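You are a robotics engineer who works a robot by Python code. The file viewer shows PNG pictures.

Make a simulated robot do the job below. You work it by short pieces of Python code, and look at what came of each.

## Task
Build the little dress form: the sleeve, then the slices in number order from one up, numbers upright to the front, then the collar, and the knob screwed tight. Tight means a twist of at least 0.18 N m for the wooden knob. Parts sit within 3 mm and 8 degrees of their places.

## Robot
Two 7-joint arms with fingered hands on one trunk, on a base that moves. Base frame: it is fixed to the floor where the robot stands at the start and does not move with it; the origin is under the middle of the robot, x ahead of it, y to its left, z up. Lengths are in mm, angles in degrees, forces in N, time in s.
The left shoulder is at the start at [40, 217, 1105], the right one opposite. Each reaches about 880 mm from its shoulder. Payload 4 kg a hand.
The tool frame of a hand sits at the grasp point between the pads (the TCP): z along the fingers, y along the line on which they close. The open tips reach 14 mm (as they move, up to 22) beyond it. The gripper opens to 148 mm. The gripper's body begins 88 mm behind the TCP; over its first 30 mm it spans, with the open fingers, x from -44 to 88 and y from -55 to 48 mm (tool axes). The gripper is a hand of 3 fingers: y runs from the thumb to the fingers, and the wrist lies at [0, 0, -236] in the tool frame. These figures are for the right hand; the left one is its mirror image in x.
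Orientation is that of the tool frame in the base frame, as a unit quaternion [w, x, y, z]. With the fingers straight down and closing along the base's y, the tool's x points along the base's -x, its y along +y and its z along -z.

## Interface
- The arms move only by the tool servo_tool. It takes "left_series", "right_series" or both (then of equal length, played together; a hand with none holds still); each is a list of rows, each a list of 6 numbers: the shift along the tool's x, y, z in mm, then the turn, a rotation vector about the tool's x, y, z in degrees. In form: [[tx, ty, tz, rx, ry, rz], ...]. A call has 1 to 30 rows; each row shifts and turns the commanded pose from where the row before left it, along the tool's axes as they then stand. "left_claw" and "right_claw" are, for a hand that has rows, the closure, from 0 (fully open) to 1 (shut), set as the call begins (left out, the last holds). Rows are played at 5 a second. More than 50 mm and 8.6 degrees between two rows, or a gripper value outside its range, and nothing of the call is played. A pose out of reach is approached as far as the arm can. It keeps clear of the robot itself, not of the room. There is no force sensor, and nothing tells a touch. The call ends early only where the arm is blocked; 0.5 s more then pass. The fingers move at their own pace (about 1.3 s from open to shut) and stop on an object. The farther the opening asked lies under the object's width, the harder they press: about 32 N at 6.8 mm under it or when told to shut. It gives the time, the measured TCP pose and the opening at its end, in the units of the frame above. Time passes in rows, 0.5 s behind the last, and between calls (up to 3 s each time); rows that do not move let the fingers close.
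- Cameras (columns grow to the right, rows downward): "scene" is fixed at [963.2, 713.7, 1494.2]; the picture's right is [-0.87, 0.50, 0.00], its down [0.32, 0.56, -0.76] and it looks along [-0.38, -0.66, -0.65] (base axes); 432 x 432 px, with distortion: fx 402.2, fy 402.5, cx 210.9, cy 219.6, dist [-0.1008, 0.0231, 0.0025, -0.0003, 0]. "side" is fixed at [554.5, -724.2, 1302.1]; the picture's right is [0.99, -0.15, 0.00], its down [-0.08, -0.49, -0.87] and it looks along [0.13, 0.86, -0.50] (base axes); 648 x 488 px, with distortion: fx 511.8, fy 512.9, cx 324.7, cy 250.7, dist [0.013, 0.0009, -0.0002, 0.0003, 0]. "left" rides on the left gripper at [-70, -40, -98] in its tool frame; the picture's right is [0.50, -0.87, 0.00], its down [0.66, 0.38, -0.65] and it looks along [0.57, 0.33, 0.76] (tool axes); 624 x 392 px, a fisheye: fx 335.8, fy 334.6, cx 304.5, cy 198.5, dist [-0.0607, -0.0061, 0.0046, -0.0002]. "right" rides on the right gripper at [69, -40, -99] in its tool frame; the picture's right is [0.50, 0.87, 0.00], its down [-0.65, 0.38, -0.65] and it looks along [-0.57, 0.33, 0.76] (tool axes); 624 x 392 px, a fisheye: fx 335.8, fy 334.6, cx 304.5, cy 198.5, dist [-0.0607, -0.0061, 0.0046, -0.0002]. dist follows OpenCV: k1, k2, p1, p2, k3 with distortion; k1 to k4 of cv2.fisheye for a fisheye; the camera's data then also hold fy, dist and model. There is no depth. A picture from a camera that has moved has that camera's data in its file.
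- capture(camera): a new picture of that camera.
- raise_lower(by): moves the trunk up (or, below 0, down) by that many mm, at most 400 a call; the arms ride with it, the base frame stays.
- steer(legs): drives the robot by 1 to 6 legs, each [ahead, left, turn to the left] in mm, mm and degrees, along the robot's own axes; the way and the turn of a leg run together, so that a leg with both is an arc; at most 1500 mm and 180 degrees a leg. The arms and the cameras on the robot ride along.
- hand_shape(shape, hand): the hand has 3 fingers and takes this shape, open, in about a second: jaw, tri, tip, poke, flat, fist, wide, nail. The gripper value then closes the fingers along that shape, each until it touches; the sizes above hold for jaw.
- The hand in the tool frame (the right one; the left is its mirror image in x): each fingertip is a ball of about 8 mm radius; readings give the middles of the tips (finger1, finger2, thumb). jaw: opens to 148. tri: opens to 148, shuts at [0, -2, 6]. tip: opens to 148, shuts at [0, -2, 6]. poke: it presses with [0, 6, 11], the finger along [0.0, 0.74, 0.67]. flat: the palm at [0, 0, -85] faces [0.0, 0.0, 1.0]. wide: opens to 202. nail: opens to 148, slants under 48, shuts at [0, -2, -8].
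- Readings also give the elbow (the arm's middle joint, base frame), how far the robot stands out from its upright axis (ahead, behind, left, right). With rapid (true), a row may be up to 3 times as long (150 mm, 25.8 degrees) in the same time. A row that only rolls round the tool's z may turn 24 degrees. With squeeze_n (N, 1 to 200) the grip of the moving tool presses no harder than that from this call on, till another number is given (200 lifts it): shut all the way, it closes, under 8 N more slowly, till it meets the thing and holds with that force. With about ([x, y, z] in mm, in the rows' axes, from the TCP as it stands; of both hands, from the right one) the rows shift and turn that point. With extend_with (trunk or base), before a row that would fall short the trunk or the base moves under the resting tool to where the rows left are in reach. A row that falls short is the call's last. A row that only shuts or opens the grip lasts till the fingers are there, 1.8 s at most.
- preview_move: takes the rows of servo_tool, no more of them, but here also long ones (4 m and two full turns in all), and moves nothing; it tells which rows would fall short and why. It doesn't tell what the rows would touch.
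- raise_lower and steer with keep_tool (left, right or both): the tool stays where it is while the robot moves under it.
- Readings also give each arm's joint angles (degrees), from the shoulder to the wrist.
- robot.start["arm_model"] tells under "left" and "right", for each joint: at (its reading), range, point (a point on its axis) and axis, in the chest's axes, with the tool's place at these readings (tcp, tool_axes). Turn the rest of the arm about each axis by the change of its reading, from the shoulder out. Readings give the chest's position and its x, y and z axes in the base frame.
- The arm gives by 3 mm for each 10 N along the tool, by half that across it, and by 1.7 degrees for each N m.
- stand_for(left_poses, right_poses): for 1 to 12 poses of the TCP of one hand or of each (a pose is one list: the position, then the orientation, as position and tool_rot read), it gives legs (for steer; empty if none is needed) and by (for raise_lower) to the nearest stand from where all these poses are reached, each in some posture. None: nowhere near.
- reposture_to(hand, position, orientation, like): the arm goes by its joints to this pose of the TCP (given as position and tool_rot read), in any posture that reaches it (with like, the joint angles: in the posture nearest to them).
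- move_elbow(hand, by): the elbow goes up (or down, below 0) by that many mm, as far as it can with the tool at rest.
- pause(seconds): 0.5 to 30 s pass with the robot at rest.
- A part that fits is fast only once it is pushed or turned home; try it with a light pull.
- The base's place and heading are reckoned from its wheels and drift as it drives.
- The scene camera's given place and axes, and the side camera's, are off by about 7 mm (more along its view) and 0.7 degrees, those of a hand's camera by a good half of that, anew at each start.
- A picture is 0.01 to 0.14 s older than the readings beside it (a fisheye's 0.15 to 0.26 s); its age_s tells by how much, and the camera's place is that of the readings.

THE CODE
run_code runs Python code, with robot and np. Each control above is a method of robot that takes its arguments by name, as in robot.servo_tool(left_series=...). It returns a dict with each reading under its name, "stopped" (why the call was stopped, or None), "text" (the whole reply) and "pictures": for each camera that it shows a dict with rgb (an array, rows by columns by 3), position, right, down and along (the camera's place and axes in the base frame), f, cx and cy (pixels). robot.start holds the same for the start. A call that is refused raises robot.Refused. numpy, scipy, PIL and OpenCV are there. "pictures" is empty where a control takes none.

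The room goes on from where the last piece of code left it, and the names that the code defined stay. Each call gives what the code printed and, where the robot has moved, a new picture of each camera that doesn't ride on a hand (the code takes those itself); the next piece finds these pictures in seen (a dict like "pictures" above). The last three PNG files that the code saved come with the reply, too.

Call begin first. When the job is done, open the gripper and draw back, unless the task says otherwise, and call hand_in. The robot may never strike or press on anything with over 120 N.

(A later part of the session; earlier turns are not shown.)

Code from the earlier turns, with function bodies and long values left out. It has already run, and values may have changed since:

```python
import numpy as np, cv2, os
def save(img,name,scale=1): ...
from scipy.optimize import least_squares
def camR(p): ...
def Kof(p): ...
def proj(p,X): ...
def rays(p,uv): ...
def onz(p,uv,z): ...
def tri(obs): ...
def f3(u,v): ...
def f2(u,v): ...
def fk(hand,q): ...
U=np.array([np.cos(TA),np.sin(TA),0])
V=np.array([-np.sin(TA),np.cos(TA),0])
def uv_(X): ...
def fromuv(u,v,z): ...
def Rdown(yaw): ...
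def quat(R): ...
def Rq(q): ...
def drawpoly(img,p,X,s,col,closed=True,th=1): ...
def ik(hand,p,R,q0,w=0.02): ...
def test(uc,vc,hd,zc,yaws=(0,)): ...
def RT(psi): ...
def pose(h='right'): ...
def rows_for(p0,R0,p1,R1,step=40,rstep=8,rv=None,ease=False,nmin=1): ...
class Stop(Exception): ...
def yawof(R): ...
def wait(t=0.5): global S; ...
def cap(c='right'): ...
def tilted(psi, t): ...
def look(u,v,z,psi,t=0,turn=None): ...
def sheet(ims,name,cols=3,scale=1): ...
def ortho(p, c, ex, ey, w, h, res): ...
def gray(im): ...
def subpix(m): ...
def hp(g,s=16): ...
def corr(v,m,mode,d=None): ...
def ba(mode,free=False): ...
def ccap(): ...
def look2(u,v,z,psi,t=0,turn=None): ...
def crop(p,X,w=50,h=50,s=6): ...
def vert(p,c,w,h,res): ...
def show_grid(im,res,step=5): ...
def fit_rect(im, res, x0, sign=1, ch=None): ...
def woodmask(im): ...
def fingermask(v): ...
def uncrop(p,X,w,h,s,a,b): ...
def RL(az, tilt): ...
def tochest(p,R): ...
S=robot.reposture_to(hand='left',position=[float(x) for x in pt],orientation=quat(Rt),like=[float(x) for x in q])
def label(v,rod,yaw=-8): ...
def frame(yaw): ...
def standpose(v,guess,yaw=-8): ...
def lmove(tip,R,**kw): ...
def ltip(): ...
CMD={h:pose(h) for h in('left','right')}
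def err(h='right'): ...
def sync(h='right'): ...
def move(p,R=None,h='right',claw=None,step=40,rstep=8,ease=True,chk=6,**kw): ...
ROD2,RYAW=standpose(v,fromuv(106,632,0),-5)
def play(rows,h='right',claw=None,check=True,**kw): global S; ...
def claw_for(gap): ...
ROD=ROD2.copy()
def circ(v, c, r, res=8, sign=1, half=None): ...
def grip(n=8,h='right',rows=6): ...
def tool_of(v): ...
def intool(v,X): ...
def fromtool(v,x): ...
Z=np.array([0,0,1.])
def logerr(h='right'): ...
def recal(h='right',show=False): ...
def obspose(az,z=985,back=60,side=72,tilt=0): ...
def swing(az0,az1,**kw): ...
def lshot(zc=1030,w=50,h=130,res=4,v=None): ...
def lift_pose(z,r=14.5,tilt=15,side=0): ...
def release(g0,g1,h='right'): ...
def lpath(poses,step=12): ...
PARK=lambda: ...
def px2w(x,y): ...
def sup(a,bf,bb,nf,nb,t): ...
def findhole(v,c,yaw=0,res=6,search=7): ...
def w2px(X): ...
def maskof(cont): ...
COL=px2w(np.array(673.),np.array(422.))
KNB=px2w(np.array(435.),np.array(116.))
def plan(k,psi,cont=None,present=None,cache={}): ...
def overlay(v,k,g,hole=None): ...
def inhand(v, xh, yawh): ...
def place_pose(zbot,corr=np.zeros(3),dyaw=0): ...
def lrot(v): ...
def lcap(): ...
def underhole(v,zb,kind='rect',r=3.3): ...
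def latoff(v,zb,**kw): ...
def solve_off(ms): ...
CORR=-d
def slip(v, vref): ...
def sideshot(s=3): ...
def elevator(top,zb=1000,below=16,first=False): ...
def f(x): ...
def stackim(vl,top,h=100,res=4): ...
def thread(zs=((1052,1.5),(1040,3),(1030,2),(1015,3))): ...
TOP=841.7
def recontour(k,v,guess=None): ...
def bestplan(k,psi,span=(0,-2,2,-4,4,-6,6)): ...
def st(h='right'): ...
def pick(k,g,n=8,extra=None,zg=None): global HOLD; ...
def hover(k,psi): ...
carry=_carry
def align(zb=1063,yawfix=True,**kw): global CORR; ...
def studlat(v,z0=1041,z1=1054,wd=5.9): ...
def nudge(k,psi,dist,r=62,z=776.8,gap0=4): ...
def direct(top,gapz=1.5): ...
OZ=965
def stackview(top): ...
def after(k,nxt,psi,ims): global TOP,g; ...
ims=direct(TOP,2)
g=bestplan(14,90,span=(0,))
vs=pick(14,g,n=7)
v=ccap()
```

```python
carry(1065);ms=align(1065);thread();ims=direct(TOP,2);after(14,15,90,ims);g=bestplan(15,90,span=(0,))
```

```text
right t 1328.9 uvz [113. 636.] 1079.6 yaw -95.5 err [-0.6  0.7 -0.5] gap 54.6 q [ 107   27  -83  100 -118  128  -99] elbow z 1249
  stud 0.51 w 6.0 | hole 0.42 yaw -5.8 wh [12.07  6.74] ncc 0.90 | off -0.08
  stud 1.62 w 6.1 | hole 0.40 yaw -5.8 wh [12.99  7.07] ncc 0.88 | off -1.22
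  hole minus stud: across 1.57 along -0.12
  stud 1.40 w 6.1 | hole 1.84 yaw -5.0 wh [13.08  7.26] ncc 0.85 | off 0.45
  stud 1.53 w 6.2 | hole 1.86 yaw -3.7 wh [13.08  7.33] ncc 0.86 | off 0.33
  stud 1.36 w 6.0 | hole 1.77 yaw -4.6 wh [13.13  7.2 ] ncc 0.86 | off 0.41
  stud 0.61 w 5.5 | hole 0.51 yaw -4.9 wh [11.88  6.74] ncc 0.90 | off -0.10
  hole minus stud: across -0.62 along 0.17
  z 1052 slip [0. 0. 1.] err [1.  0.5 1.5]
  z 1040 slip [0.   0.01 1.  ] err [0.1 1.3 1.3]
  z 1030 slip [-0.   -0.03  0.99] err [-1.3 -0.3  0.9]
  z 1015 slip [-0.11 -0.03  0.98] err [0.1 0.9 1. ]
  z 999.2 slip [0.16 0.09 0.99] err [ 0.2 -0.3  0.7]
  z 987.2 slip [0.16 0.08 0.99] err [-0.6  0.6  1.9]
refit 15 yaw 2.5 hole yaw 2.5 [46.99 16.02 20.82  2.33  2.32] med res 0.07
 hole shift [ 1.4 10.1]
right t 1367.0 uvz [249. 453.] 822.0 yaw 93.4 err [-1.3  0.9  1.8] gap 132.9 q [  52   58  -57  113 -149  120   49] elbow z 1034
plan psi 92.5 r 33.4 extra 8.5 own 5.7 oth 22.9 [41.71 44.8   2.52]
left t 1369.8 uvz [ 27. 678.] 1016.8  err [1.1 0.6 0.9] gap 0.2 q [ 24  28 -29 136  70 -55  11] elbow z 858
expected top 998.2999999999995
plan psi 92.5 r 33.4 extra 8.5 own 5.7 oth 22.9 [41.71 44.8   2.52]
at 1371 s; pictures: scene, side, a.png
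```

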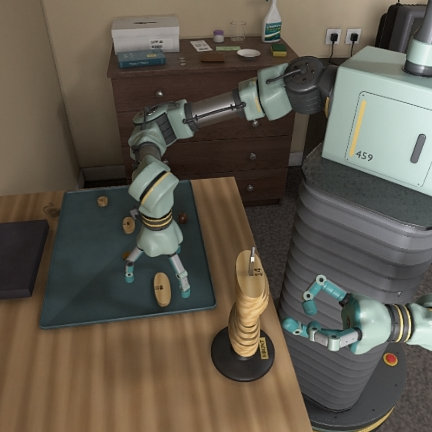

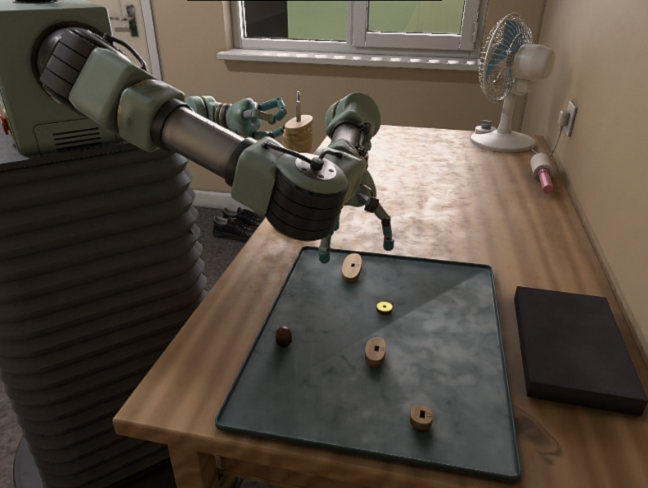

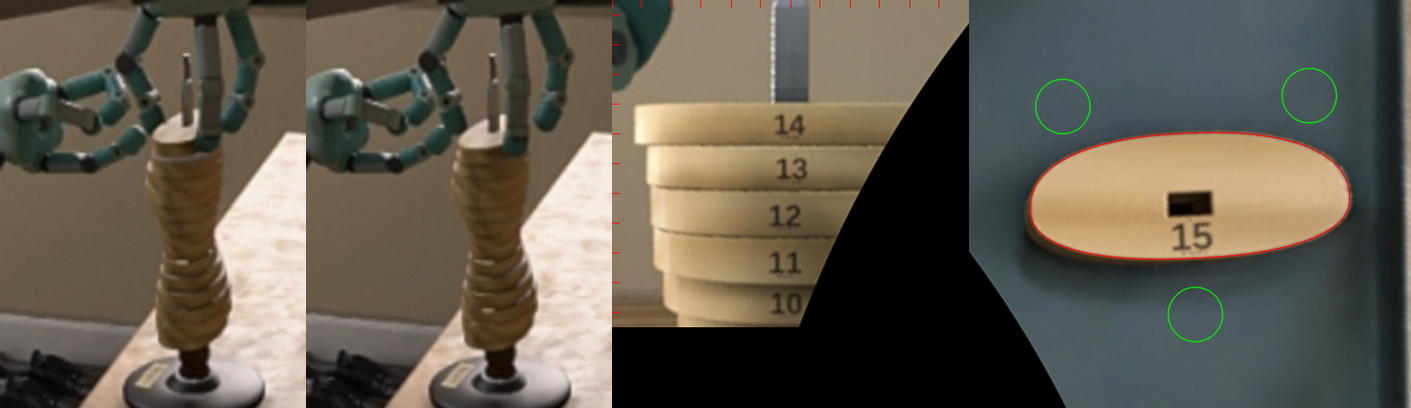

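```python
OZ=985
def align(zb=1065,yawfix=True,**kw):
    global CORR
    CORR=np.zeros(3)
    lmove(*obspose(-10,z=OZ));wait();mA=latoff(lcap(),zb,**kw)
    play(swing(-10,-58,z=OZ),'left');wait();mB=latoff(lcap(),zb,**kw);ms=[mA,mB]
    if not(mA['ok'] and mB['ok']):
        sheet([m['im'] for m in ms],'a.png',4);raise Stop('bad measurement')
    d=solve_off([mA,mB]);f1,f2_=frame(RYAW);dy=(mA['yaw']+mB['yaw'])/2-RYAW
    if np.linalg.norm(d)>5 or abs(dy)>6: sheet([m['im'] for m in ms],'a.png',4);raise Stop('large offset')
    turn=yawfix and abs(dy)>1.6
    if turn:HOLD['yaw']+=dy*.6
    for it in range(3):
        if abs(d@f1)<0.3 and abs(d@f2_)<0.6 and not turn:break
        turn=False;CORR=CORR-d*(.8 if it==0 else .7);move(*place_pose(zb,CORR),ease=False);wait();mB=latoff(lcap(),zb,**kw)
        if it==0:ms.append(mB)
        d=f1*mB['off']/(f1@mB['ex'])*.8
    play(swing(-58,-10,z=OZ),'left');wait();mA=latoff(lcap(),zb,**kw);ms.append(mA);logerr('left');recal('left')
    d=solve_off([mA,mB]);dy=(mA['yaw']+mB['yaw'])/2-RYAW
    if not(mA['ok'] and mB['ok']) or abs(d@f1)>0.9 or abs(d@f2_)>1.5 or abs(dy)>3.5:
        sheet([m['im'] for m in ms],'a.png',4);raise Stop('not aligned')
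    CORR=CORR-d*0.7
    if yawfix and abs(dy)>1.5:HOLD['yaw']+=dy*.6
    return ms
vs=pick(15,g,n=7);carry(1065);ms=align(1065);thread();ims=direct(TOP,2);after(15,16,90,ims)
```

```text
right t 1377.6 uvz [247. 453.] 770.6 yaw 92.5 err [-2.3  1.   0.6] gap 61.1 q [  46   56  -56  109 -150  113   51] elbow z 1008
 tips [[32.4, 20.2, 6.3], [-33.0, 18.3, 5.6], [-0.9, -38.6, 7.2]]
grip 44.0 [[21.7, 13.2, 5.0], [-21.1, 12.5, 4.9], [-0.4, -32.5, 5.1]]
 before [  2.3  -10.31   2.67] [13.01  7.01] gripped [  2.73 -11.93   2.38] -90.5 [13.06  7.04] lifted [  2.87 -12.27   2.38] -90.2 [13.08  7.15] gap 44.0
right t 1395.9 uvz [115. 634.] 1080.4 yaw -95.1 err [0.4 1.4 0. ] gap 43.8 q [ 106   28  -82  100 -118  128 -100] elbow z 1254
  stud -0.69 w 5.5 | hole -1.23 yaw -4.6 wh [12.13  6.4 ] ncc 0.91 | off -0.54
  stud -0.33 w 6.2 | hole -0.49 yaw -5.1 wh [13.29  6.9 ] ncc 0.90 | off -0.15
  hole minus stud: across -0.21 along 0.57
  stud -0.21 w 5.5 | hole -0.64 yaw -5.3 wh [12.44  6.18] ncc 0.91 | off -0.43
  hole minus stud: across -0.12 along 0.45
  z 1052 slip [-0.    0.01  1.  ] err [-0.5  1.2  1.5]
  z 1040 slip [0.   0.01 1.  ] err [-0.2  0.4  0.7]
  z 1030 slip [-0.01  0.03  0.99] err [-0.9  0.8  2.3]
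  z 1015 slip [-0.01  0.1   0.98] err [0.3 2.  2.3]
  z 1012.3 slip [-0.04  0.08  0.99] err [-0.3  0.5  0.1]
  z 1000.3 slip [-0.18  0.1   0.99] err [0.6 0.5 1. ]
refit 16 yaw 0.2 hole yaw 0.6 [27.68 13.88 17.65  2.35  2.34] med res 0.06
 hole shift [ 0.7 -1.1]
right t 1431.6 uvz [330. 213.] 820.3 yaw 90.7 err [-0.3  0.4  0.3] gap 130.8 q [  70   93  -89  105 -118   85   33] elbow z 1148
plan psi 90.2 r 28.3 extra 8.5 own 7.2 oth 64.2 [26.66 30.79  0.22]
left t 1434.5 uvz [ 27. 678.] 1028.6  err [0.9 0.5 1. ] gap 0.2 q [ 26  30 -31 137  68 -54  15] elbow z 873
expected top 1011.3499999999995
at 1436 s; pictures: scene, side, a.png
```

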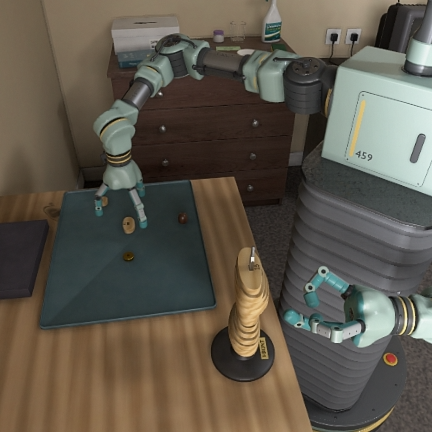

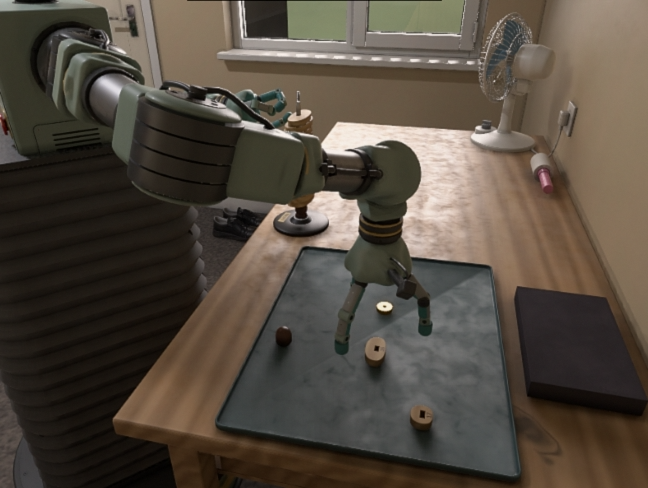

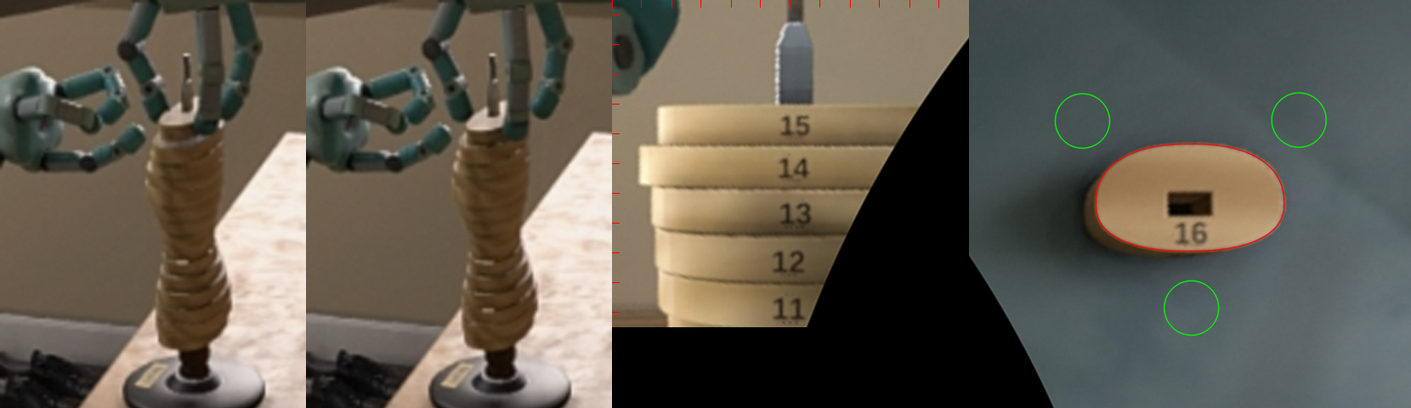

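```python
vs=pick(16,g,n=7);carry(1065);ms=align(1065);thread(((1052,1.5),(1040,3),(1030,2),(1020,2)));ims=direct(TOP,1.5);after(16,17,90,ims)
```

```text
right t 1441.7 uvz [332. 213.] 770.3 yaw 90.3 err [0.4 0.6 0.3] gap 50.5 q [  65   90  -92  102 -117   74   38] elbow z 1137
 tips [[28.5, 15.5, 5.4], [-27.8, 16.4, 6.5], [0.3, -33.0, 5.8]]
grip 38.2 [[20.3, 10.8, 4.8], [-21.5, 12.1, 4.8], [-0.2, -27.9, 6.1]]
 before [ 2.42 -6.19  2.39] [12.92  7.11] gripped [-0.61 -8.96  2.34] -92.6 [12.96  7.33] lifted [-0.48 -9.06  2.34] -92.6 [13.07  7.25] gap 37.0
right t 1461.5 uvz [111. 636.] 1082.6 yaw -92.6 err [-1.4 -0.4  2.3] gap 37.8 q [ 106   27  -82  100 -118  128 -102] elbow z 1253
  stud 0.91 w 5.5 | hole 1.03 yaw -4.1 wh [12.42  6.27] ncc 0.91 | off 0.12
  stud -0.17 w 6.0 | hole 0.13 yaw -4.5 wh [13.26  6.94] ncc 0.90 | off 0.29
  hole minus stud: across -0.30 along -0.09
  stud -0.99 w 5.5 | hole -0.67 yaw -4.5 wh [11.86  6.32] ncc 0.91 | off 0.32
  hole minus stud: across -0.15 along -0.30
  z 1052 slip [0.02 0.03 1.  ] err [-1.1  0.4  1.1]
  z 1040 slip [0.   0.04 1.  ] err [-0.  -0.7  2.5]
  z 1030 slip [0.01 0.02 0.99] err [-1.4  0.2 -0.1]
  z 1020 slip [-0.   -0.01  0.99] err [-0.3  1.4  0.1]
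  z 1012.8 slip [0.   0.09 0.99] err [-1.1  0.8  0. ]
refit 17 yaw -2.0 hole yaw -1.7 [15.82 13.73 15.71  2.36  2.31] med res 0.05
 hole shift [ 0.9 -1.8]
right t 1495.0 uvz [413.  94.] 820.6 yaw 89.1 err [0.3 0.1 0.6] gap 132.9 q [  78   93  -98   76 -108   84    3] elbow z 1148
plan psi 88.0 r 23.7 extra 8.5 own 8.0 oth 29.8 [0.76 4.32 1.46]
left t 1498.1 uvz [ 27. 676.] 1027.6  err [ 1.4 -1.  -0. ] gap 0.2 q [ 25  28 -29 136  70 -55  14] elbow z 865
expected top 1024.3999999999994
at 1500 s; pictures: scene, side, a.png
```

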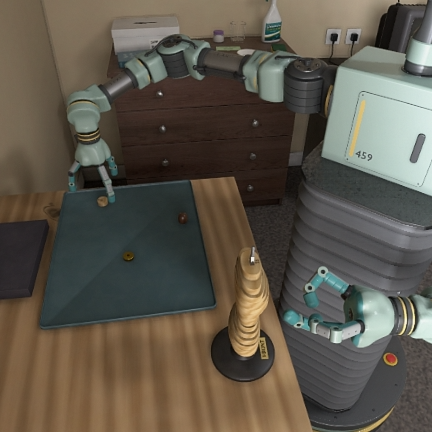

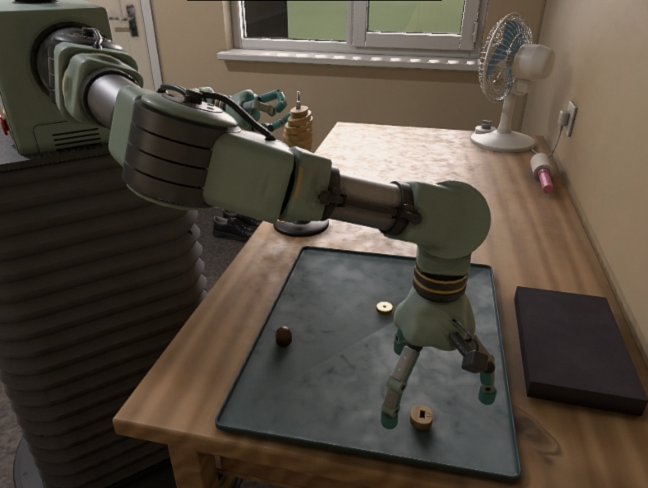

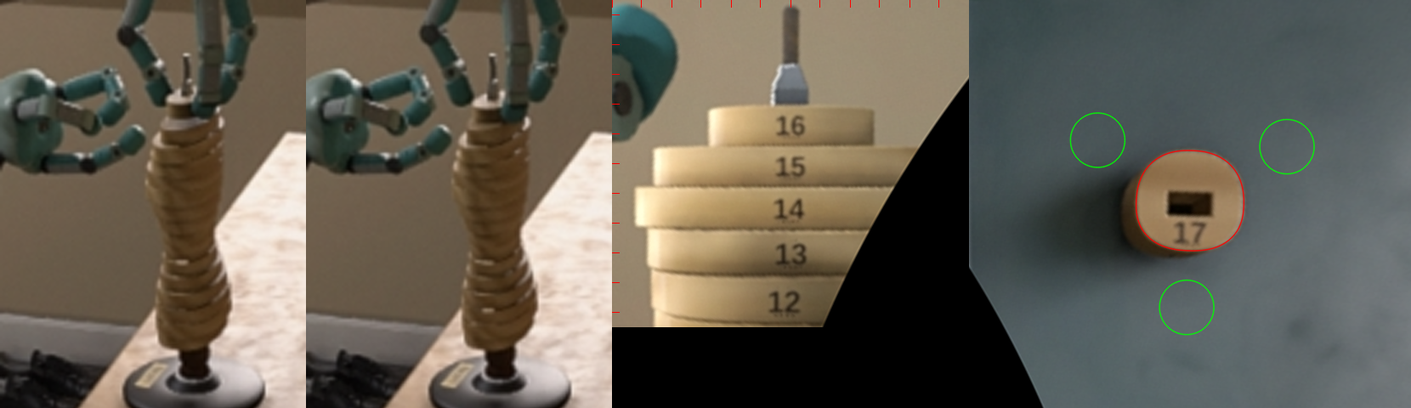

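```python
OZ=995
vs=pick(17,g,n=7);carry(1065);ms=align(1065);thread(((1052,1.5),(1040,3),(1032,2)));ims=direct(TOP,1.5);after(17,None,90,ims)
cv=[]
for psi in (200,90,0):
    move(np.r_[COL[:2],810] if psi!=200 else np.r_[COL[:2],880],RT(psi),claw=0.2);
    if psi==200:logerr();move(np.r_[COL[:2],810],RT(psi))
    wait();logerr();recal();cv.append(ccap())
sheet([crop(v,np.r_[COL[:2],762],55,55,4) for v in cv],'b.png',3)
```

```text
right t 1505.4 uvz [414.  94.] 770.1 yaw 88.1 err [0.2 1.  0.1] gap 42.1 q [  73   90 -103   72 -100   72    7] elbow z 1138
 tips [[24.7, 14.3, 5.8], [-23.2, 14.1, 6.2], [0.1, -28.6, 6.7]]
grip 28.6 [[18.1, 10.7, 5.8], [-18.9, 11.3, 5.1], [0.1, -22.1, 5.8]]
 before [ 1.16 -0.53  2.25] [13.1   7.02] gripped [ 0.61 -2.08  2.21] -90.1 [13.3   7.17] lifted [ 0.39 -2.09  2.21] -90.4 [13.26  7.21] gap 29.3
right t 1523.9 uvz [105. 637.] 1080.0 yaw -95.1 err [-0.2  1.3 -0.2] gap 30.0 q [ 105   27  -80  101 -120  129  -98] elbow z 1246
  stud 0.60 w 5.5 | hole 0.59 yaw -5.7 wh [11.95  6.19] ncc 0.91 | off -0.01
  stud -0.76 w 5.6 | hole -1.51 yaw -6.4 wh [12.85  6.76] ncc 0.90 | off -0.75
  hole minus stud: across 0.99 along -0.11
  stud -0.59 w 5.5 | hole -1.35 yaw -4.6 wh [12.76  6.72] ncc 0.89 | off -0.77
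  stud -0.51 w 5.5 | hole -0.51 yaw -4.7 wh [12.76  6.77] ncc 0.90 | off -0.00
  stud 0.39 w 5.5 | hole 0.37 yaw -5.8 wh [12.08  6.42] ncc 0.91 | off -0.02
  hole minus stud: across -0.02 along 0.03
  z 1052 slip [-0.36  0.15  0.99] err [0.6 0.  1.1]
  z 1040 slip [-0.35  0.15  0.99] err [-0.7 -0.9  0.7]
  z 1032 slip [-0.09 -0.2   0.98] err [-0.6  0.1 -0. ]
  z 1025.9 slip [0.06 0.2  0.99] err [ 0.2 -0.2  0.4]
left t 1554.5 uvz [ 29. 678.] 1027.9  err [3.2 0.9 0.3] gap 0.2 q [ 27  30 -32 136  68 -53  15] elbow z 877
expected top 1037.4499999999994
at 1569 s; pictures: scene, side, a.png, b.png
```

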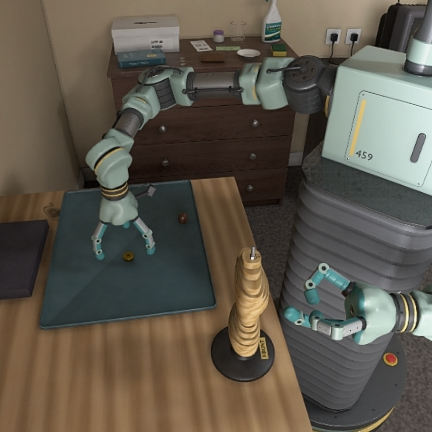

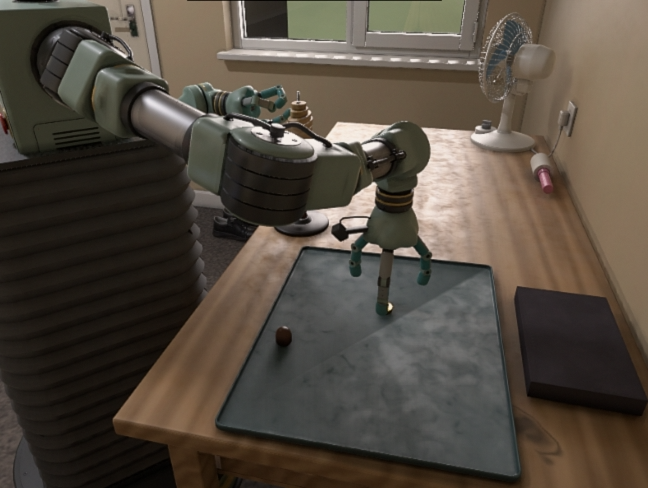

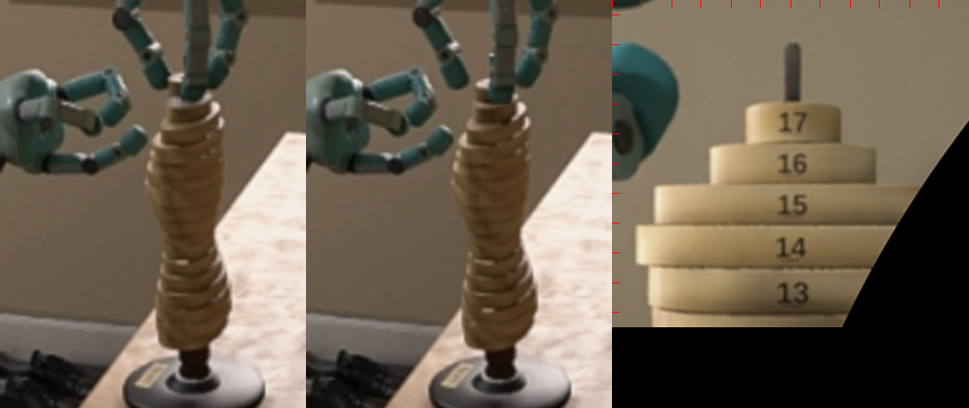

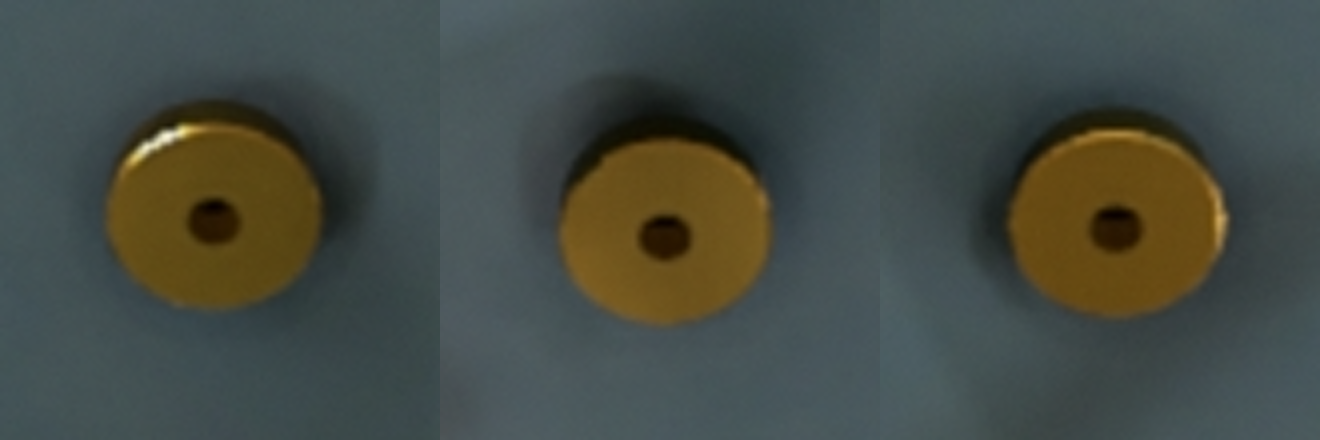

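```python
Cg=np.r_[COL[:2],762]
CT,e=tri([(v,uncrop(v,Cg,55,55,4,*q)) for v,q in zip(cv,[(214,221),(665-440,237),(1116-880,229)])]);print(CT,uv_(CT),e)
for v in cv: print(circ(v,CT,3.4),circ(v,CT,14,sign=-1))
ims=[]
for v in cv:
    d=CT-v['position'];d[2]=0;d/=np.linalg.norm(d);ims.append(show_grid(vert(v,CT-d*14,36,30,8)[0],8,1))
kv=[]
for psi in (0,90,200):
    move(np.r_[KNB[:2],815],RT(psi));wait();logerr();recal();kv.append(ccap())
sheet(ims,'a.png',3);sheet([crop(v,np.r_[KNB[:2],768],55,55,4) for v in kv],'b.png',3)
```

```text
[785.09  -7.66 763.51] [336. 333.] [array([-0.5,  0.3]), array([-0.8,  0.1]), array([-0.5, -0.4])]
(array([785.24,  -7.8 , 763.51]), np.float64(3.394929146991837), np.float64(0.06085233477613916)) (array([785.55,  -7.62, 763.51]), np.float64(14.04886383611373), np.float64(0.10475794419098072))
(array([784.73,  -7.66, 763.51]), np.float64(3.3914072242410462), np.float64(0.057677378079457275)) (array([784.66,  -8.29, 763.51]), np.float64(13.799847297987165), np.float64(0.18080041582996564))
(array([785.34,  -7.43, 763.51]), np.float64(3.412777622445641), np.float64(0.06608352550473451)) (array([784.89,  -7.34, 763.51]), np.float64(14.071507356692786), np.float64(0.11982223580264773))
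at 1580 s; pictures: scene, side, a.png, b.png
```

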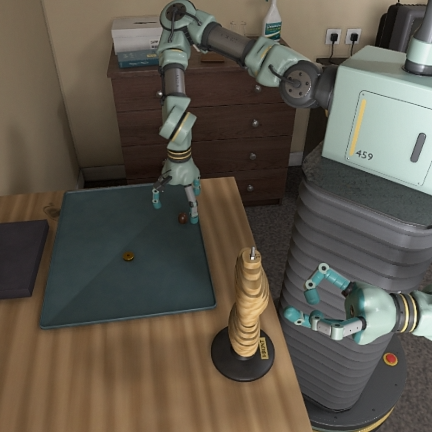

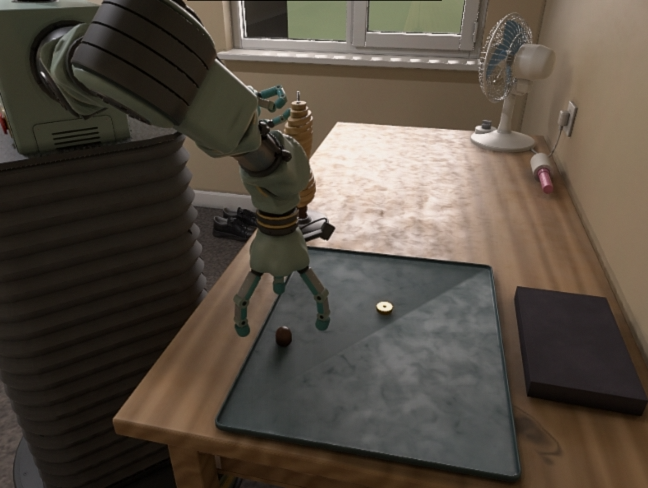

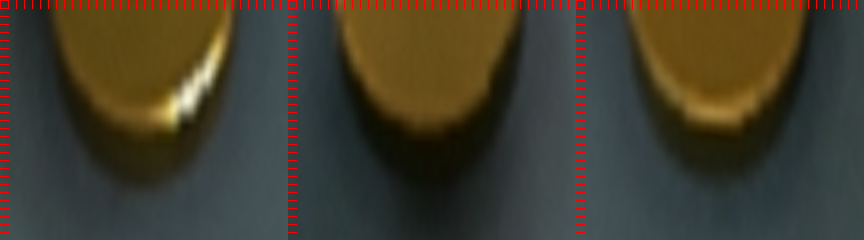

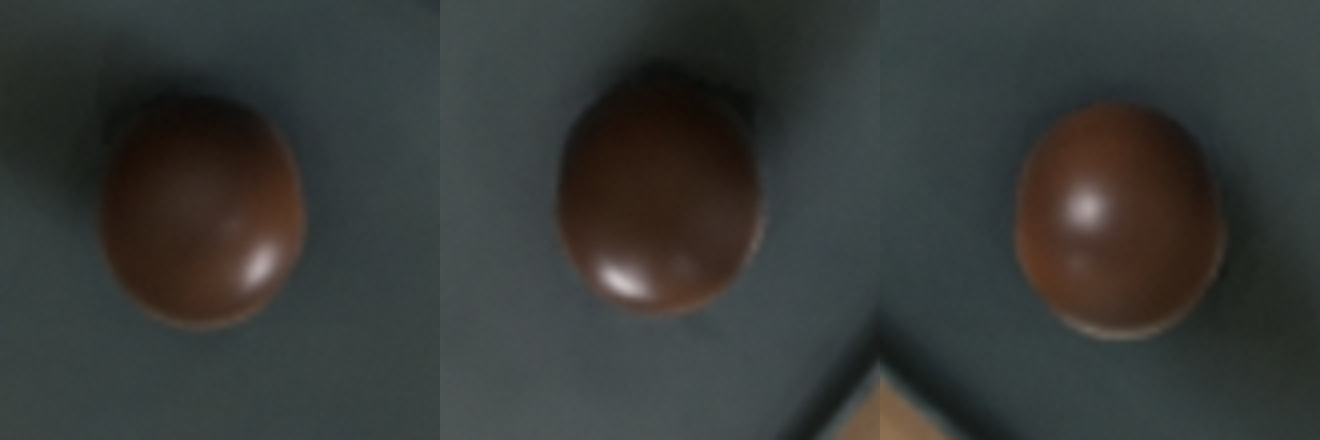

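```python
CT=np.array([785.1,-7.6,763.4]);R=RT(200)
move(np.r_[CT[:2],815],R,claw=claw_for(40));logerr();move(np.r_[CT[:2],780],R,step=6);logerr();recal()
move(np.r_[CT[:2],768.3],R,step=2,ease=False);wait();st();print(S['right_fingertips'])
va=ccap();ha=circ(va,CT,3.4);print(ha,intool(va,ha[0]))
grip(5);v0=ccap();h0=circ(v0,ha[0],3.4);x0=intool(v0,h0[0]);print(x0,h0[1:]);st()
move(np.r_[CT[:2],780],R,step=3);wait(1.5);v1=ccap();h1=circ(v1,fromtool(v1,x0),3.4);print(intool(v1,h1[0]),h1[1:],S['right_finger_gap'],S['right_fingertips'])
sheet([w['rgb'][90:280,200:420] for w in (va,v0,v1)],'a.png',3,2)
```

```text
right t 1586.3 uvz [336. 332.] 769.6 yaw -159.8 err [-0.2 -0.9  1.3] gap 39.2 q [  33   70  -43   99 -140  102  -74] elbow z 1042
[[23.9, 13.4, 6.0], [-23.5, 14.5, 6.1], [0.1, -28.2, 6.2]]
(array([784.64,  -8.42, 763.4 ]), np.float64(3.4776055261675602), np.float64(0.057235474929805186)) [-0.12  0.13  6.64]
grip 23.6 [[18.0, 9.5, 4.5], [-17.5, 9.8, 5.7], [-0.4, -17.5, 6.3]]
[-0.22  2.43  6.26] (np.float64(3.468298204875386), np.float64(0.06276291097476827))
right t 1588.3 uvz [336. 333.] 769.2 yaw -159.8 err [-0.  -0.5  0.9] gap 23.6 q [  33   70  -43   99 -140  102  -74] elbow z 1044
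[-0.04  1.93  6.26] (np.float64(3.454769673426791), np.float64(0.05824256476621659)) 23.5 [[17.3, 9.7, 6.4], [-18.2, 9.7, 5.8], [-0.4, -17.5, 6.3]]
at 1592 s; pictures: scene, side, a.png
```

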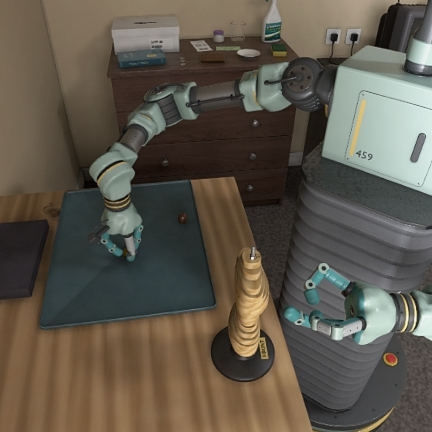

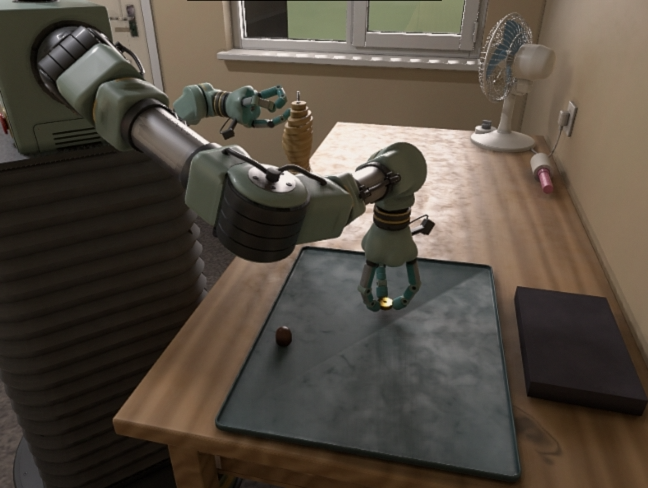

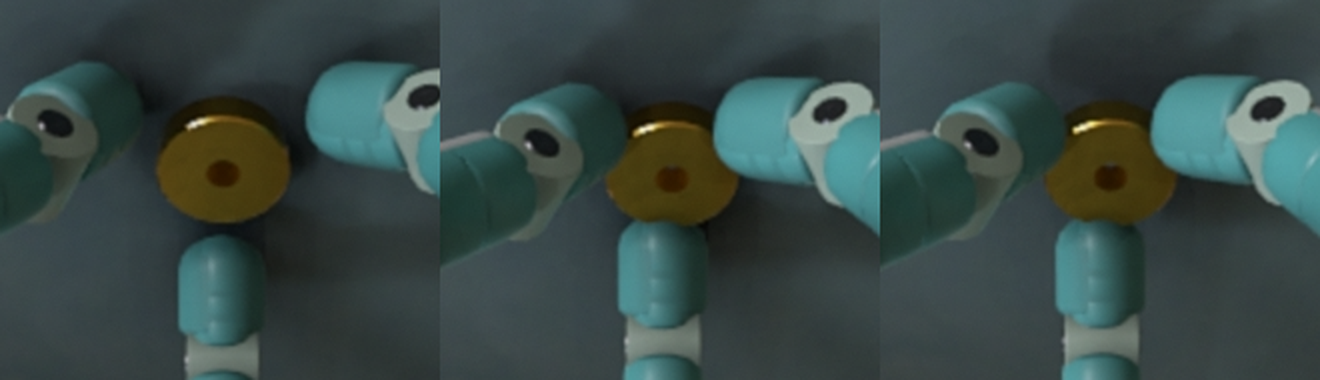

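```python
x1=intool(v1,h1[0]);wait(6);v2=ccap();h2=circ(v2,fromtool(v2,x1),3.4);x2=intool(v2,h2[0]);print(x1,x2,S['right_finger_gap'])
assert np.linalg.norm(x2-x1)<0.3
move(np.r_[CT[:2],800],R,step=6);wait(1);v2=ccap();h2=circ(v2,fromtool(v2,x1),3.4);x2=intool(v2,h2[0]);print(x2)
assert np.linalg.norm(x2-x1)<0.4
HOLD=dict(k='collar',x=x2,yaw=RYAW+180-265,th=8.0)
move(np.r_[CT[:2],880],R,step=15);logerr();move(fromuv(270,450,1100),RT(240),step=20);logerr();recal()
p,R=place_pose(1065);move(np.r_[p[:2],1100],R,step=15);logerr();recal();move(p,R,step=6);logerr();recal();move(p,R,ease=False);st()
v2=ccap();h2=circ(v2,fromtool(v2,x1),3.4);print(intool(v2,h2[0]),h2[1:])
OZ=1000;lmove(*obspose(-10,z=OZ));wait();vA=lcap()
play(swing(-10,-58,z=OZ),'left');wait();vB=lcap()
sheet([show_grid(vert(w,ROD,50,50,10)[0],10) for w in(vA,vB)],'a.png',2)
```

```text
[-0.04  1.93  6.26] [-0.25  1.99  6.26] 24.2
[-0.16  1.96  6.26]
right t 1613.8 uvz [102. 637.] 1079.2 yaw -95.2 err [ 1.  -0.  -0.1] gap 23.3 q [ 102   26  -75  101 -127  137 -102] elbow z 1229
[-0.2   1.62  6.26] (np.float64(3.336595849906393), np.float64(0.04953771481835134))
at 1619 s; pictures: scene, side, a.png
```

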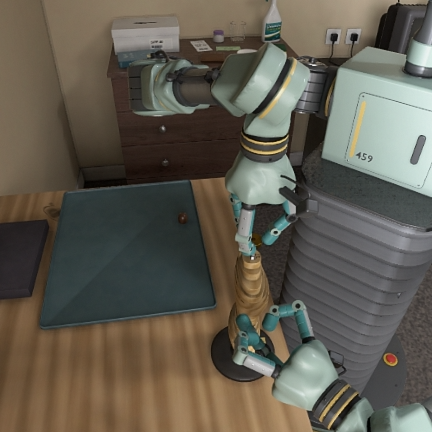

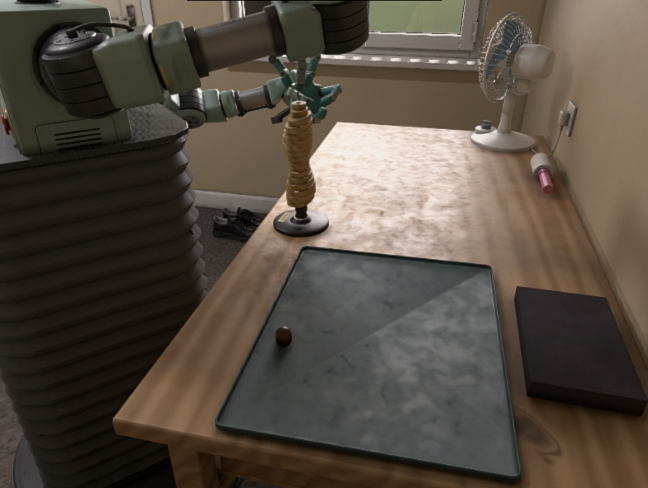

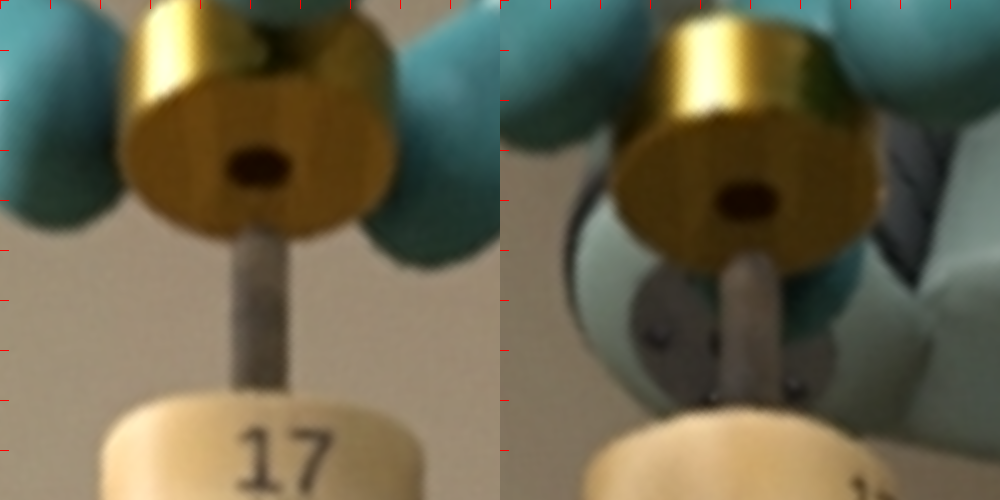

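```python
f1,f2_=frame(RYAW);CORR=-f1*0.2-f2_*0.2
play(swing(-58,-10,z=OZ),'left');lmove(*obspose(-10,z=1030,back=85));ims=[]
for zb in (1053,1045,1039):
    move(*place_pose(zb,CORR),step=1.5,ease=False);wait();v=ccap();print(zb,err()[0],S['right_finger_gap'],S['right_fingertips'])
    ims.append(np.vstack([show_grid(vert(lcap(),ROD-Z*10,60,50,6)[0],6),cv2.resize(v['rgb'][125:225,250:370],None,fx=3,fy=3,interpolation=cv2.INTER_CUBIC)]))
sheet(ims,'a.png',3)
```

```text
1053 [ 1.17  0.05 -1.46] 23.9 [[16.8, 10.2, 5.9], [-18.8, 9.3, 5.7], [0.5, -18.9, 5.5]]
1045 [0.17 0.94 0.04] 23.9 [[16.7, 10.1, 5.8], [-19.2, 10.6, 6.3], [0.5, -18.9, 5.5]]
1039 [1.9  0.66 0.74] 24.2 [[16.5, 8.4, 5.7], [-19.2, 10.6, 6.3], [0.5, -18.9, 5.5]]
at 1628 s; pictures: scene, side, a.png
```

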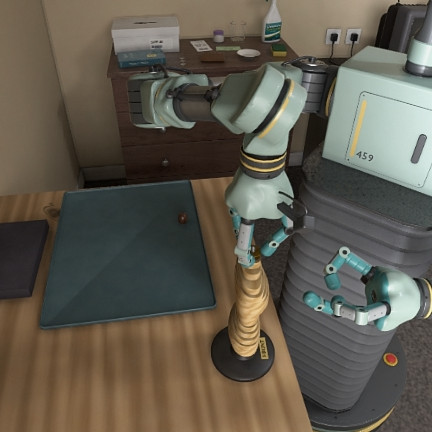

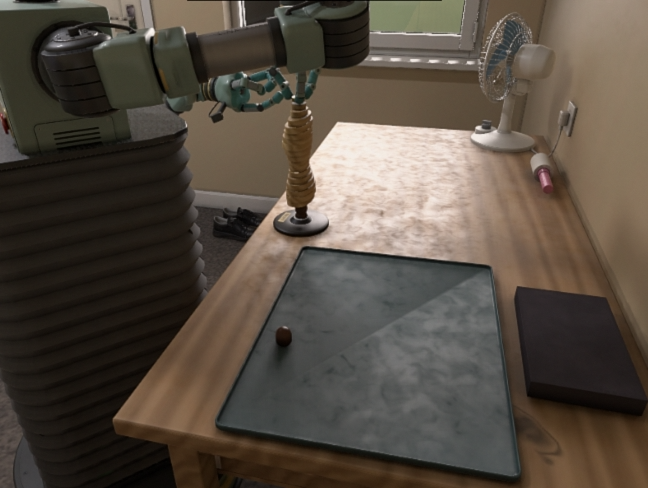

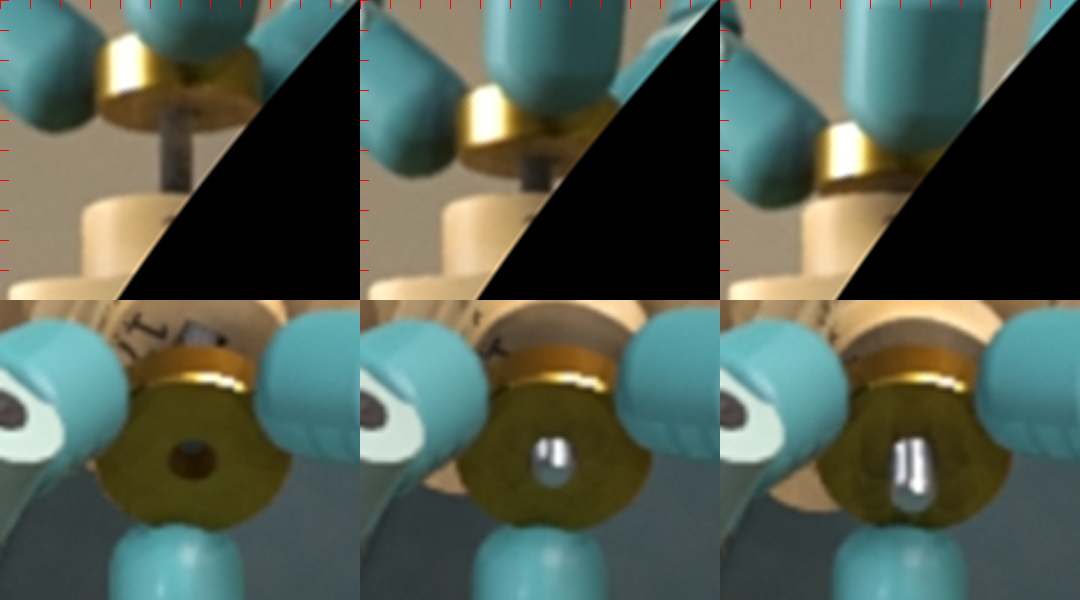

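```python
move(*place_pose(1038,CORR),step=1,ease=False);release(24,44)
p0,R0=CMD['right'];move(p0+Z*15,R0,step=5);move(np.r_[p0[:2],1100],R0,step=15);logerr()
move(fromuv(270,450,1100),RT(200));logerr();recal()
lmove(*obspose(-25,z=1075,back=75,side=0,tilt=0));wait();st('left');vl=lcap();i1=show_grid(vert(vl,ROD-Z*15,60,60,8)[0],8)
lmove(*obspose(-10,z=OZ))
KN,e=tri([(v,uncrop(v,np.r_[KNB[:2],768],55,55,4,*q)) for v,q in zip(kv,[(202,213),(661-440,199),(1120-880,221)])]);print(KN,e)
move(np.r_[KN[:2],880]+U*50,RT(150),claw=0);logerr();move(np.r_[KN[:2],790]+U*110,RT(150));wait();v=ccap();kv.append(v)
i2=show_grid(vert(v,np.r_[KN[:2],770],60,60,8)[0],8)
sheet([i1,i2],'a.png',2);print(v['position']-KN)
```

```text
left t 1639.8 uvz [ 32. 672.] 1072.3  err [2.8 1.1 0.1] gap 0.2 q [ 32  29 -30 134  81 -52   8] elbow z 890
[599.27 -65.45 766.15] [array([-0.2,  0. ]), array([-0.4, -0.3]), array([-0.5,  0.2])]
[182.99 -69.94 129.41]
at 1647 s; pictures: scene, side, a.png
```

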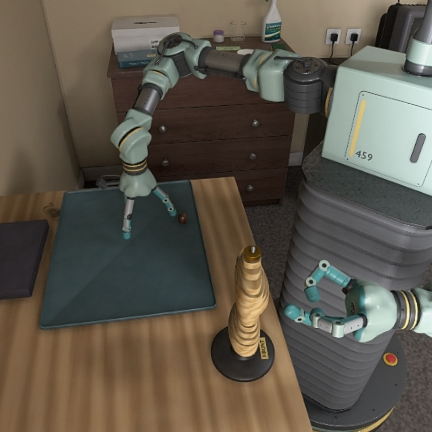

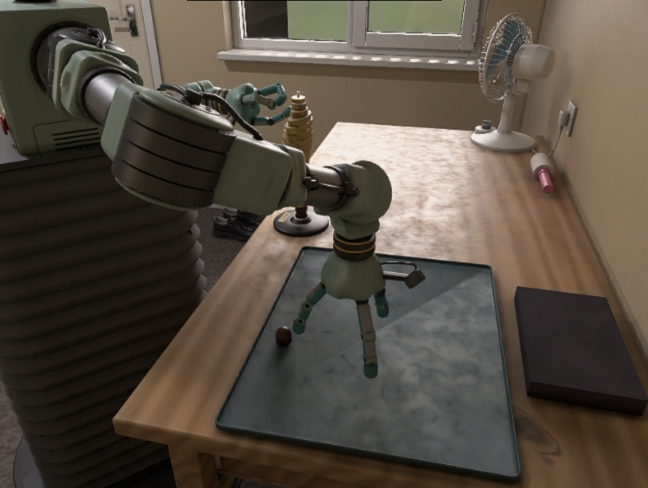

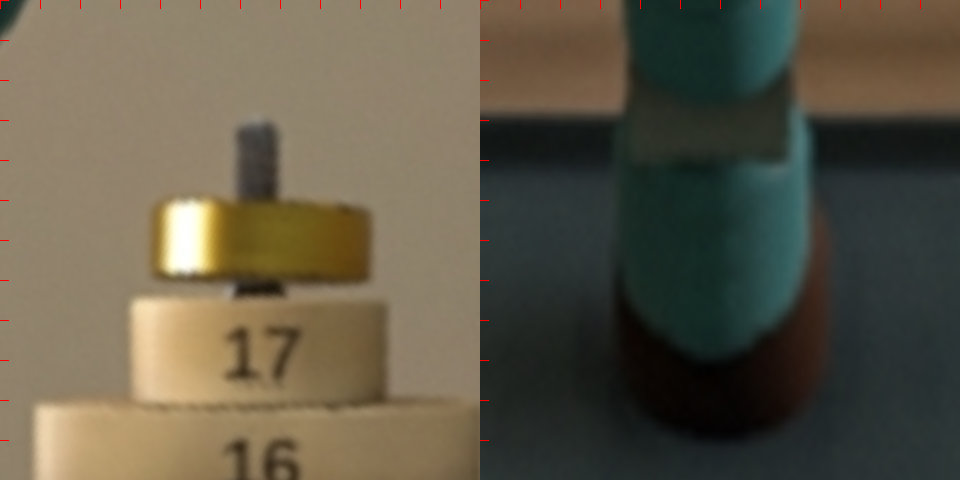

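```python
ims=[]
for psi,off in((128,110),(125,170)):
    move(np.r_[KN[:2],790]+U*off,RT(psi));wait();logerr();v=ccap();kv.append(v)
    ims.append(show_grid(np.clip(vert(v,np.r_[KN[:2],770],60,60,8)[0]*1.8,0,255).astype(np.uint8),8));d=v['position']-[KN[0],KN[1],770];print(np.degrees(np.arctan2(d[2],np.hypot(*d[:2]))))
sheet(ims,'a.png',2)
```

```text
33.1027408637871
26.65516764345339
at 1651 s; pictures: scene, side, a.png
```

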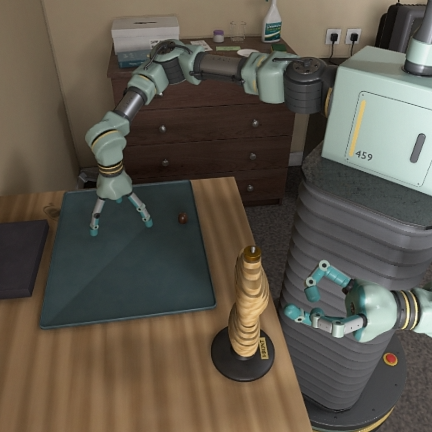

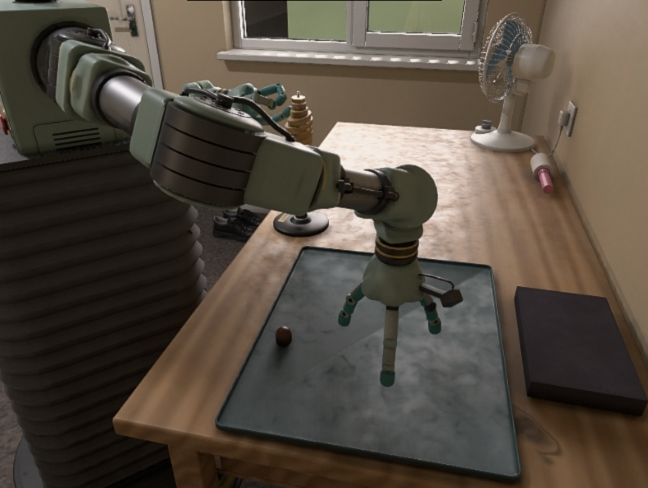

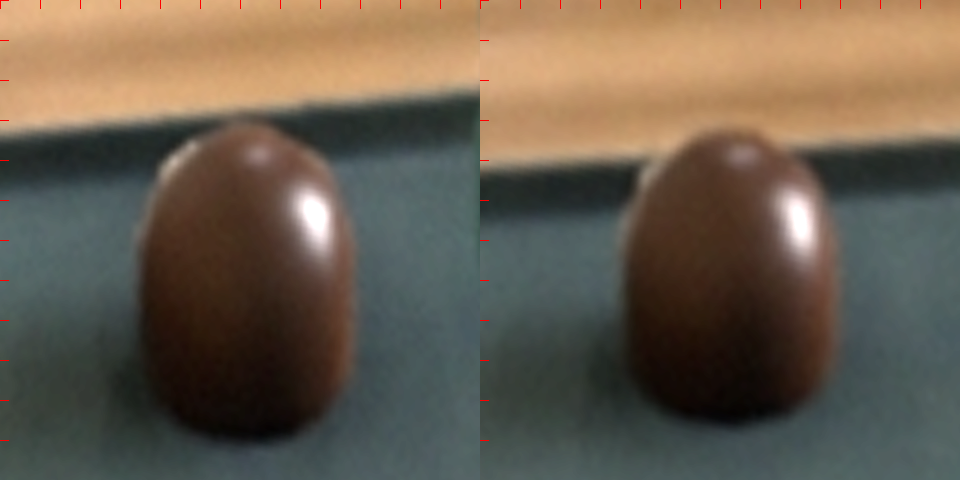

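```python
KC=np.r_[KN[:2],765]+V*0.3;R=RT(210)
move(np.r_[KC[:2],830]+U*100,RT(150));logerr();move(np.r_[KC[:2],820],R,claw=claw_for(42));logerr();recal()
move(np.r_[KC[:2],790],R,step=6);logerr();recal();move(np.r_[KC[:2],770.8],R,step=2,ease=False);wait();st();va=ccap()
grip(8);v0=ccap();st()
move(np.r_[KC[:2],790],R,step=3);wait(1.5);v1=ccap();print(S['right_finger_gap'],S['right_fingertips'])
sheet([w['rgb'][90:280,200:420] for w in (va,v0,v1)],'b.png',3,2)
assert S['right_finger_gap']>20
tips=np.array(S['right_fingertips']);s=least_squares(lambda x:np.linalg.norm(tips[:,:2]-x[:2],axis=1)-x[2],[0,0,21]);print('centre',s.x)
HOLD=dict(k='knob',x=np.r_[s.x[:2],0],yaw=RYAW+180-265,th=770.8-755.3)
move(np.r_[KC[:2],880],R,step=15);logerr();move(fromuv(270,450,1100),RT(240),step=20);logerr();recal()
p,R=place_pose(1064);move(np.r_[p[:2],1100],R,step=15);logerr();recal();move(p,R,step=6);logerr();recal();move(p,R,ease=False);st()
lmove(*obspose(-10,z=OZ));wait();vA=lcap()
play(swing(-10,-58,z=OZ),'left');wait();vB=lcap()
sheet([show_grid(vert(w,ROD+Z*5,50,50,10)[0],10) for w in(vA,vB)],'a.png',2)
```

```text
right t 1660.9 uvz [184. 211.] 771.1 yaw -150.0 err [-0.7 -0.4  0.3] gap 41.2 q [  59   99  -98  133 -134   70  -53] elbow z 1158
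grip 20.7 [[16.6, 10.3, 6.1], [-15.7, 9.2, 6.4], [-1.0, -18.3, 5.9]]
right t 1663.5 uvz [184. 211.] 771.1 yaw -150.0 err [-0.7 -0.4  0.3] gap 20.7 q [  59   99  -98  133 -134   70  -53] elbow z 1159
20.7 [[17.1, 10.5, 5.9], [-15.7, 9.2, 6.4], [-0.2, -19.7, 5.4]]
centre [ 1.11 -0.39 19.35]
right t 1681.3 uvz [103. 636.] 1078.7 yaw -95.0 err [-0.3  1.  -0.8] gap 21.8 q [ 103   26  -77  101 -125  135 -101] elbow z 1234
at 1686 s; pictures: scene, side, b.png, a.png
```

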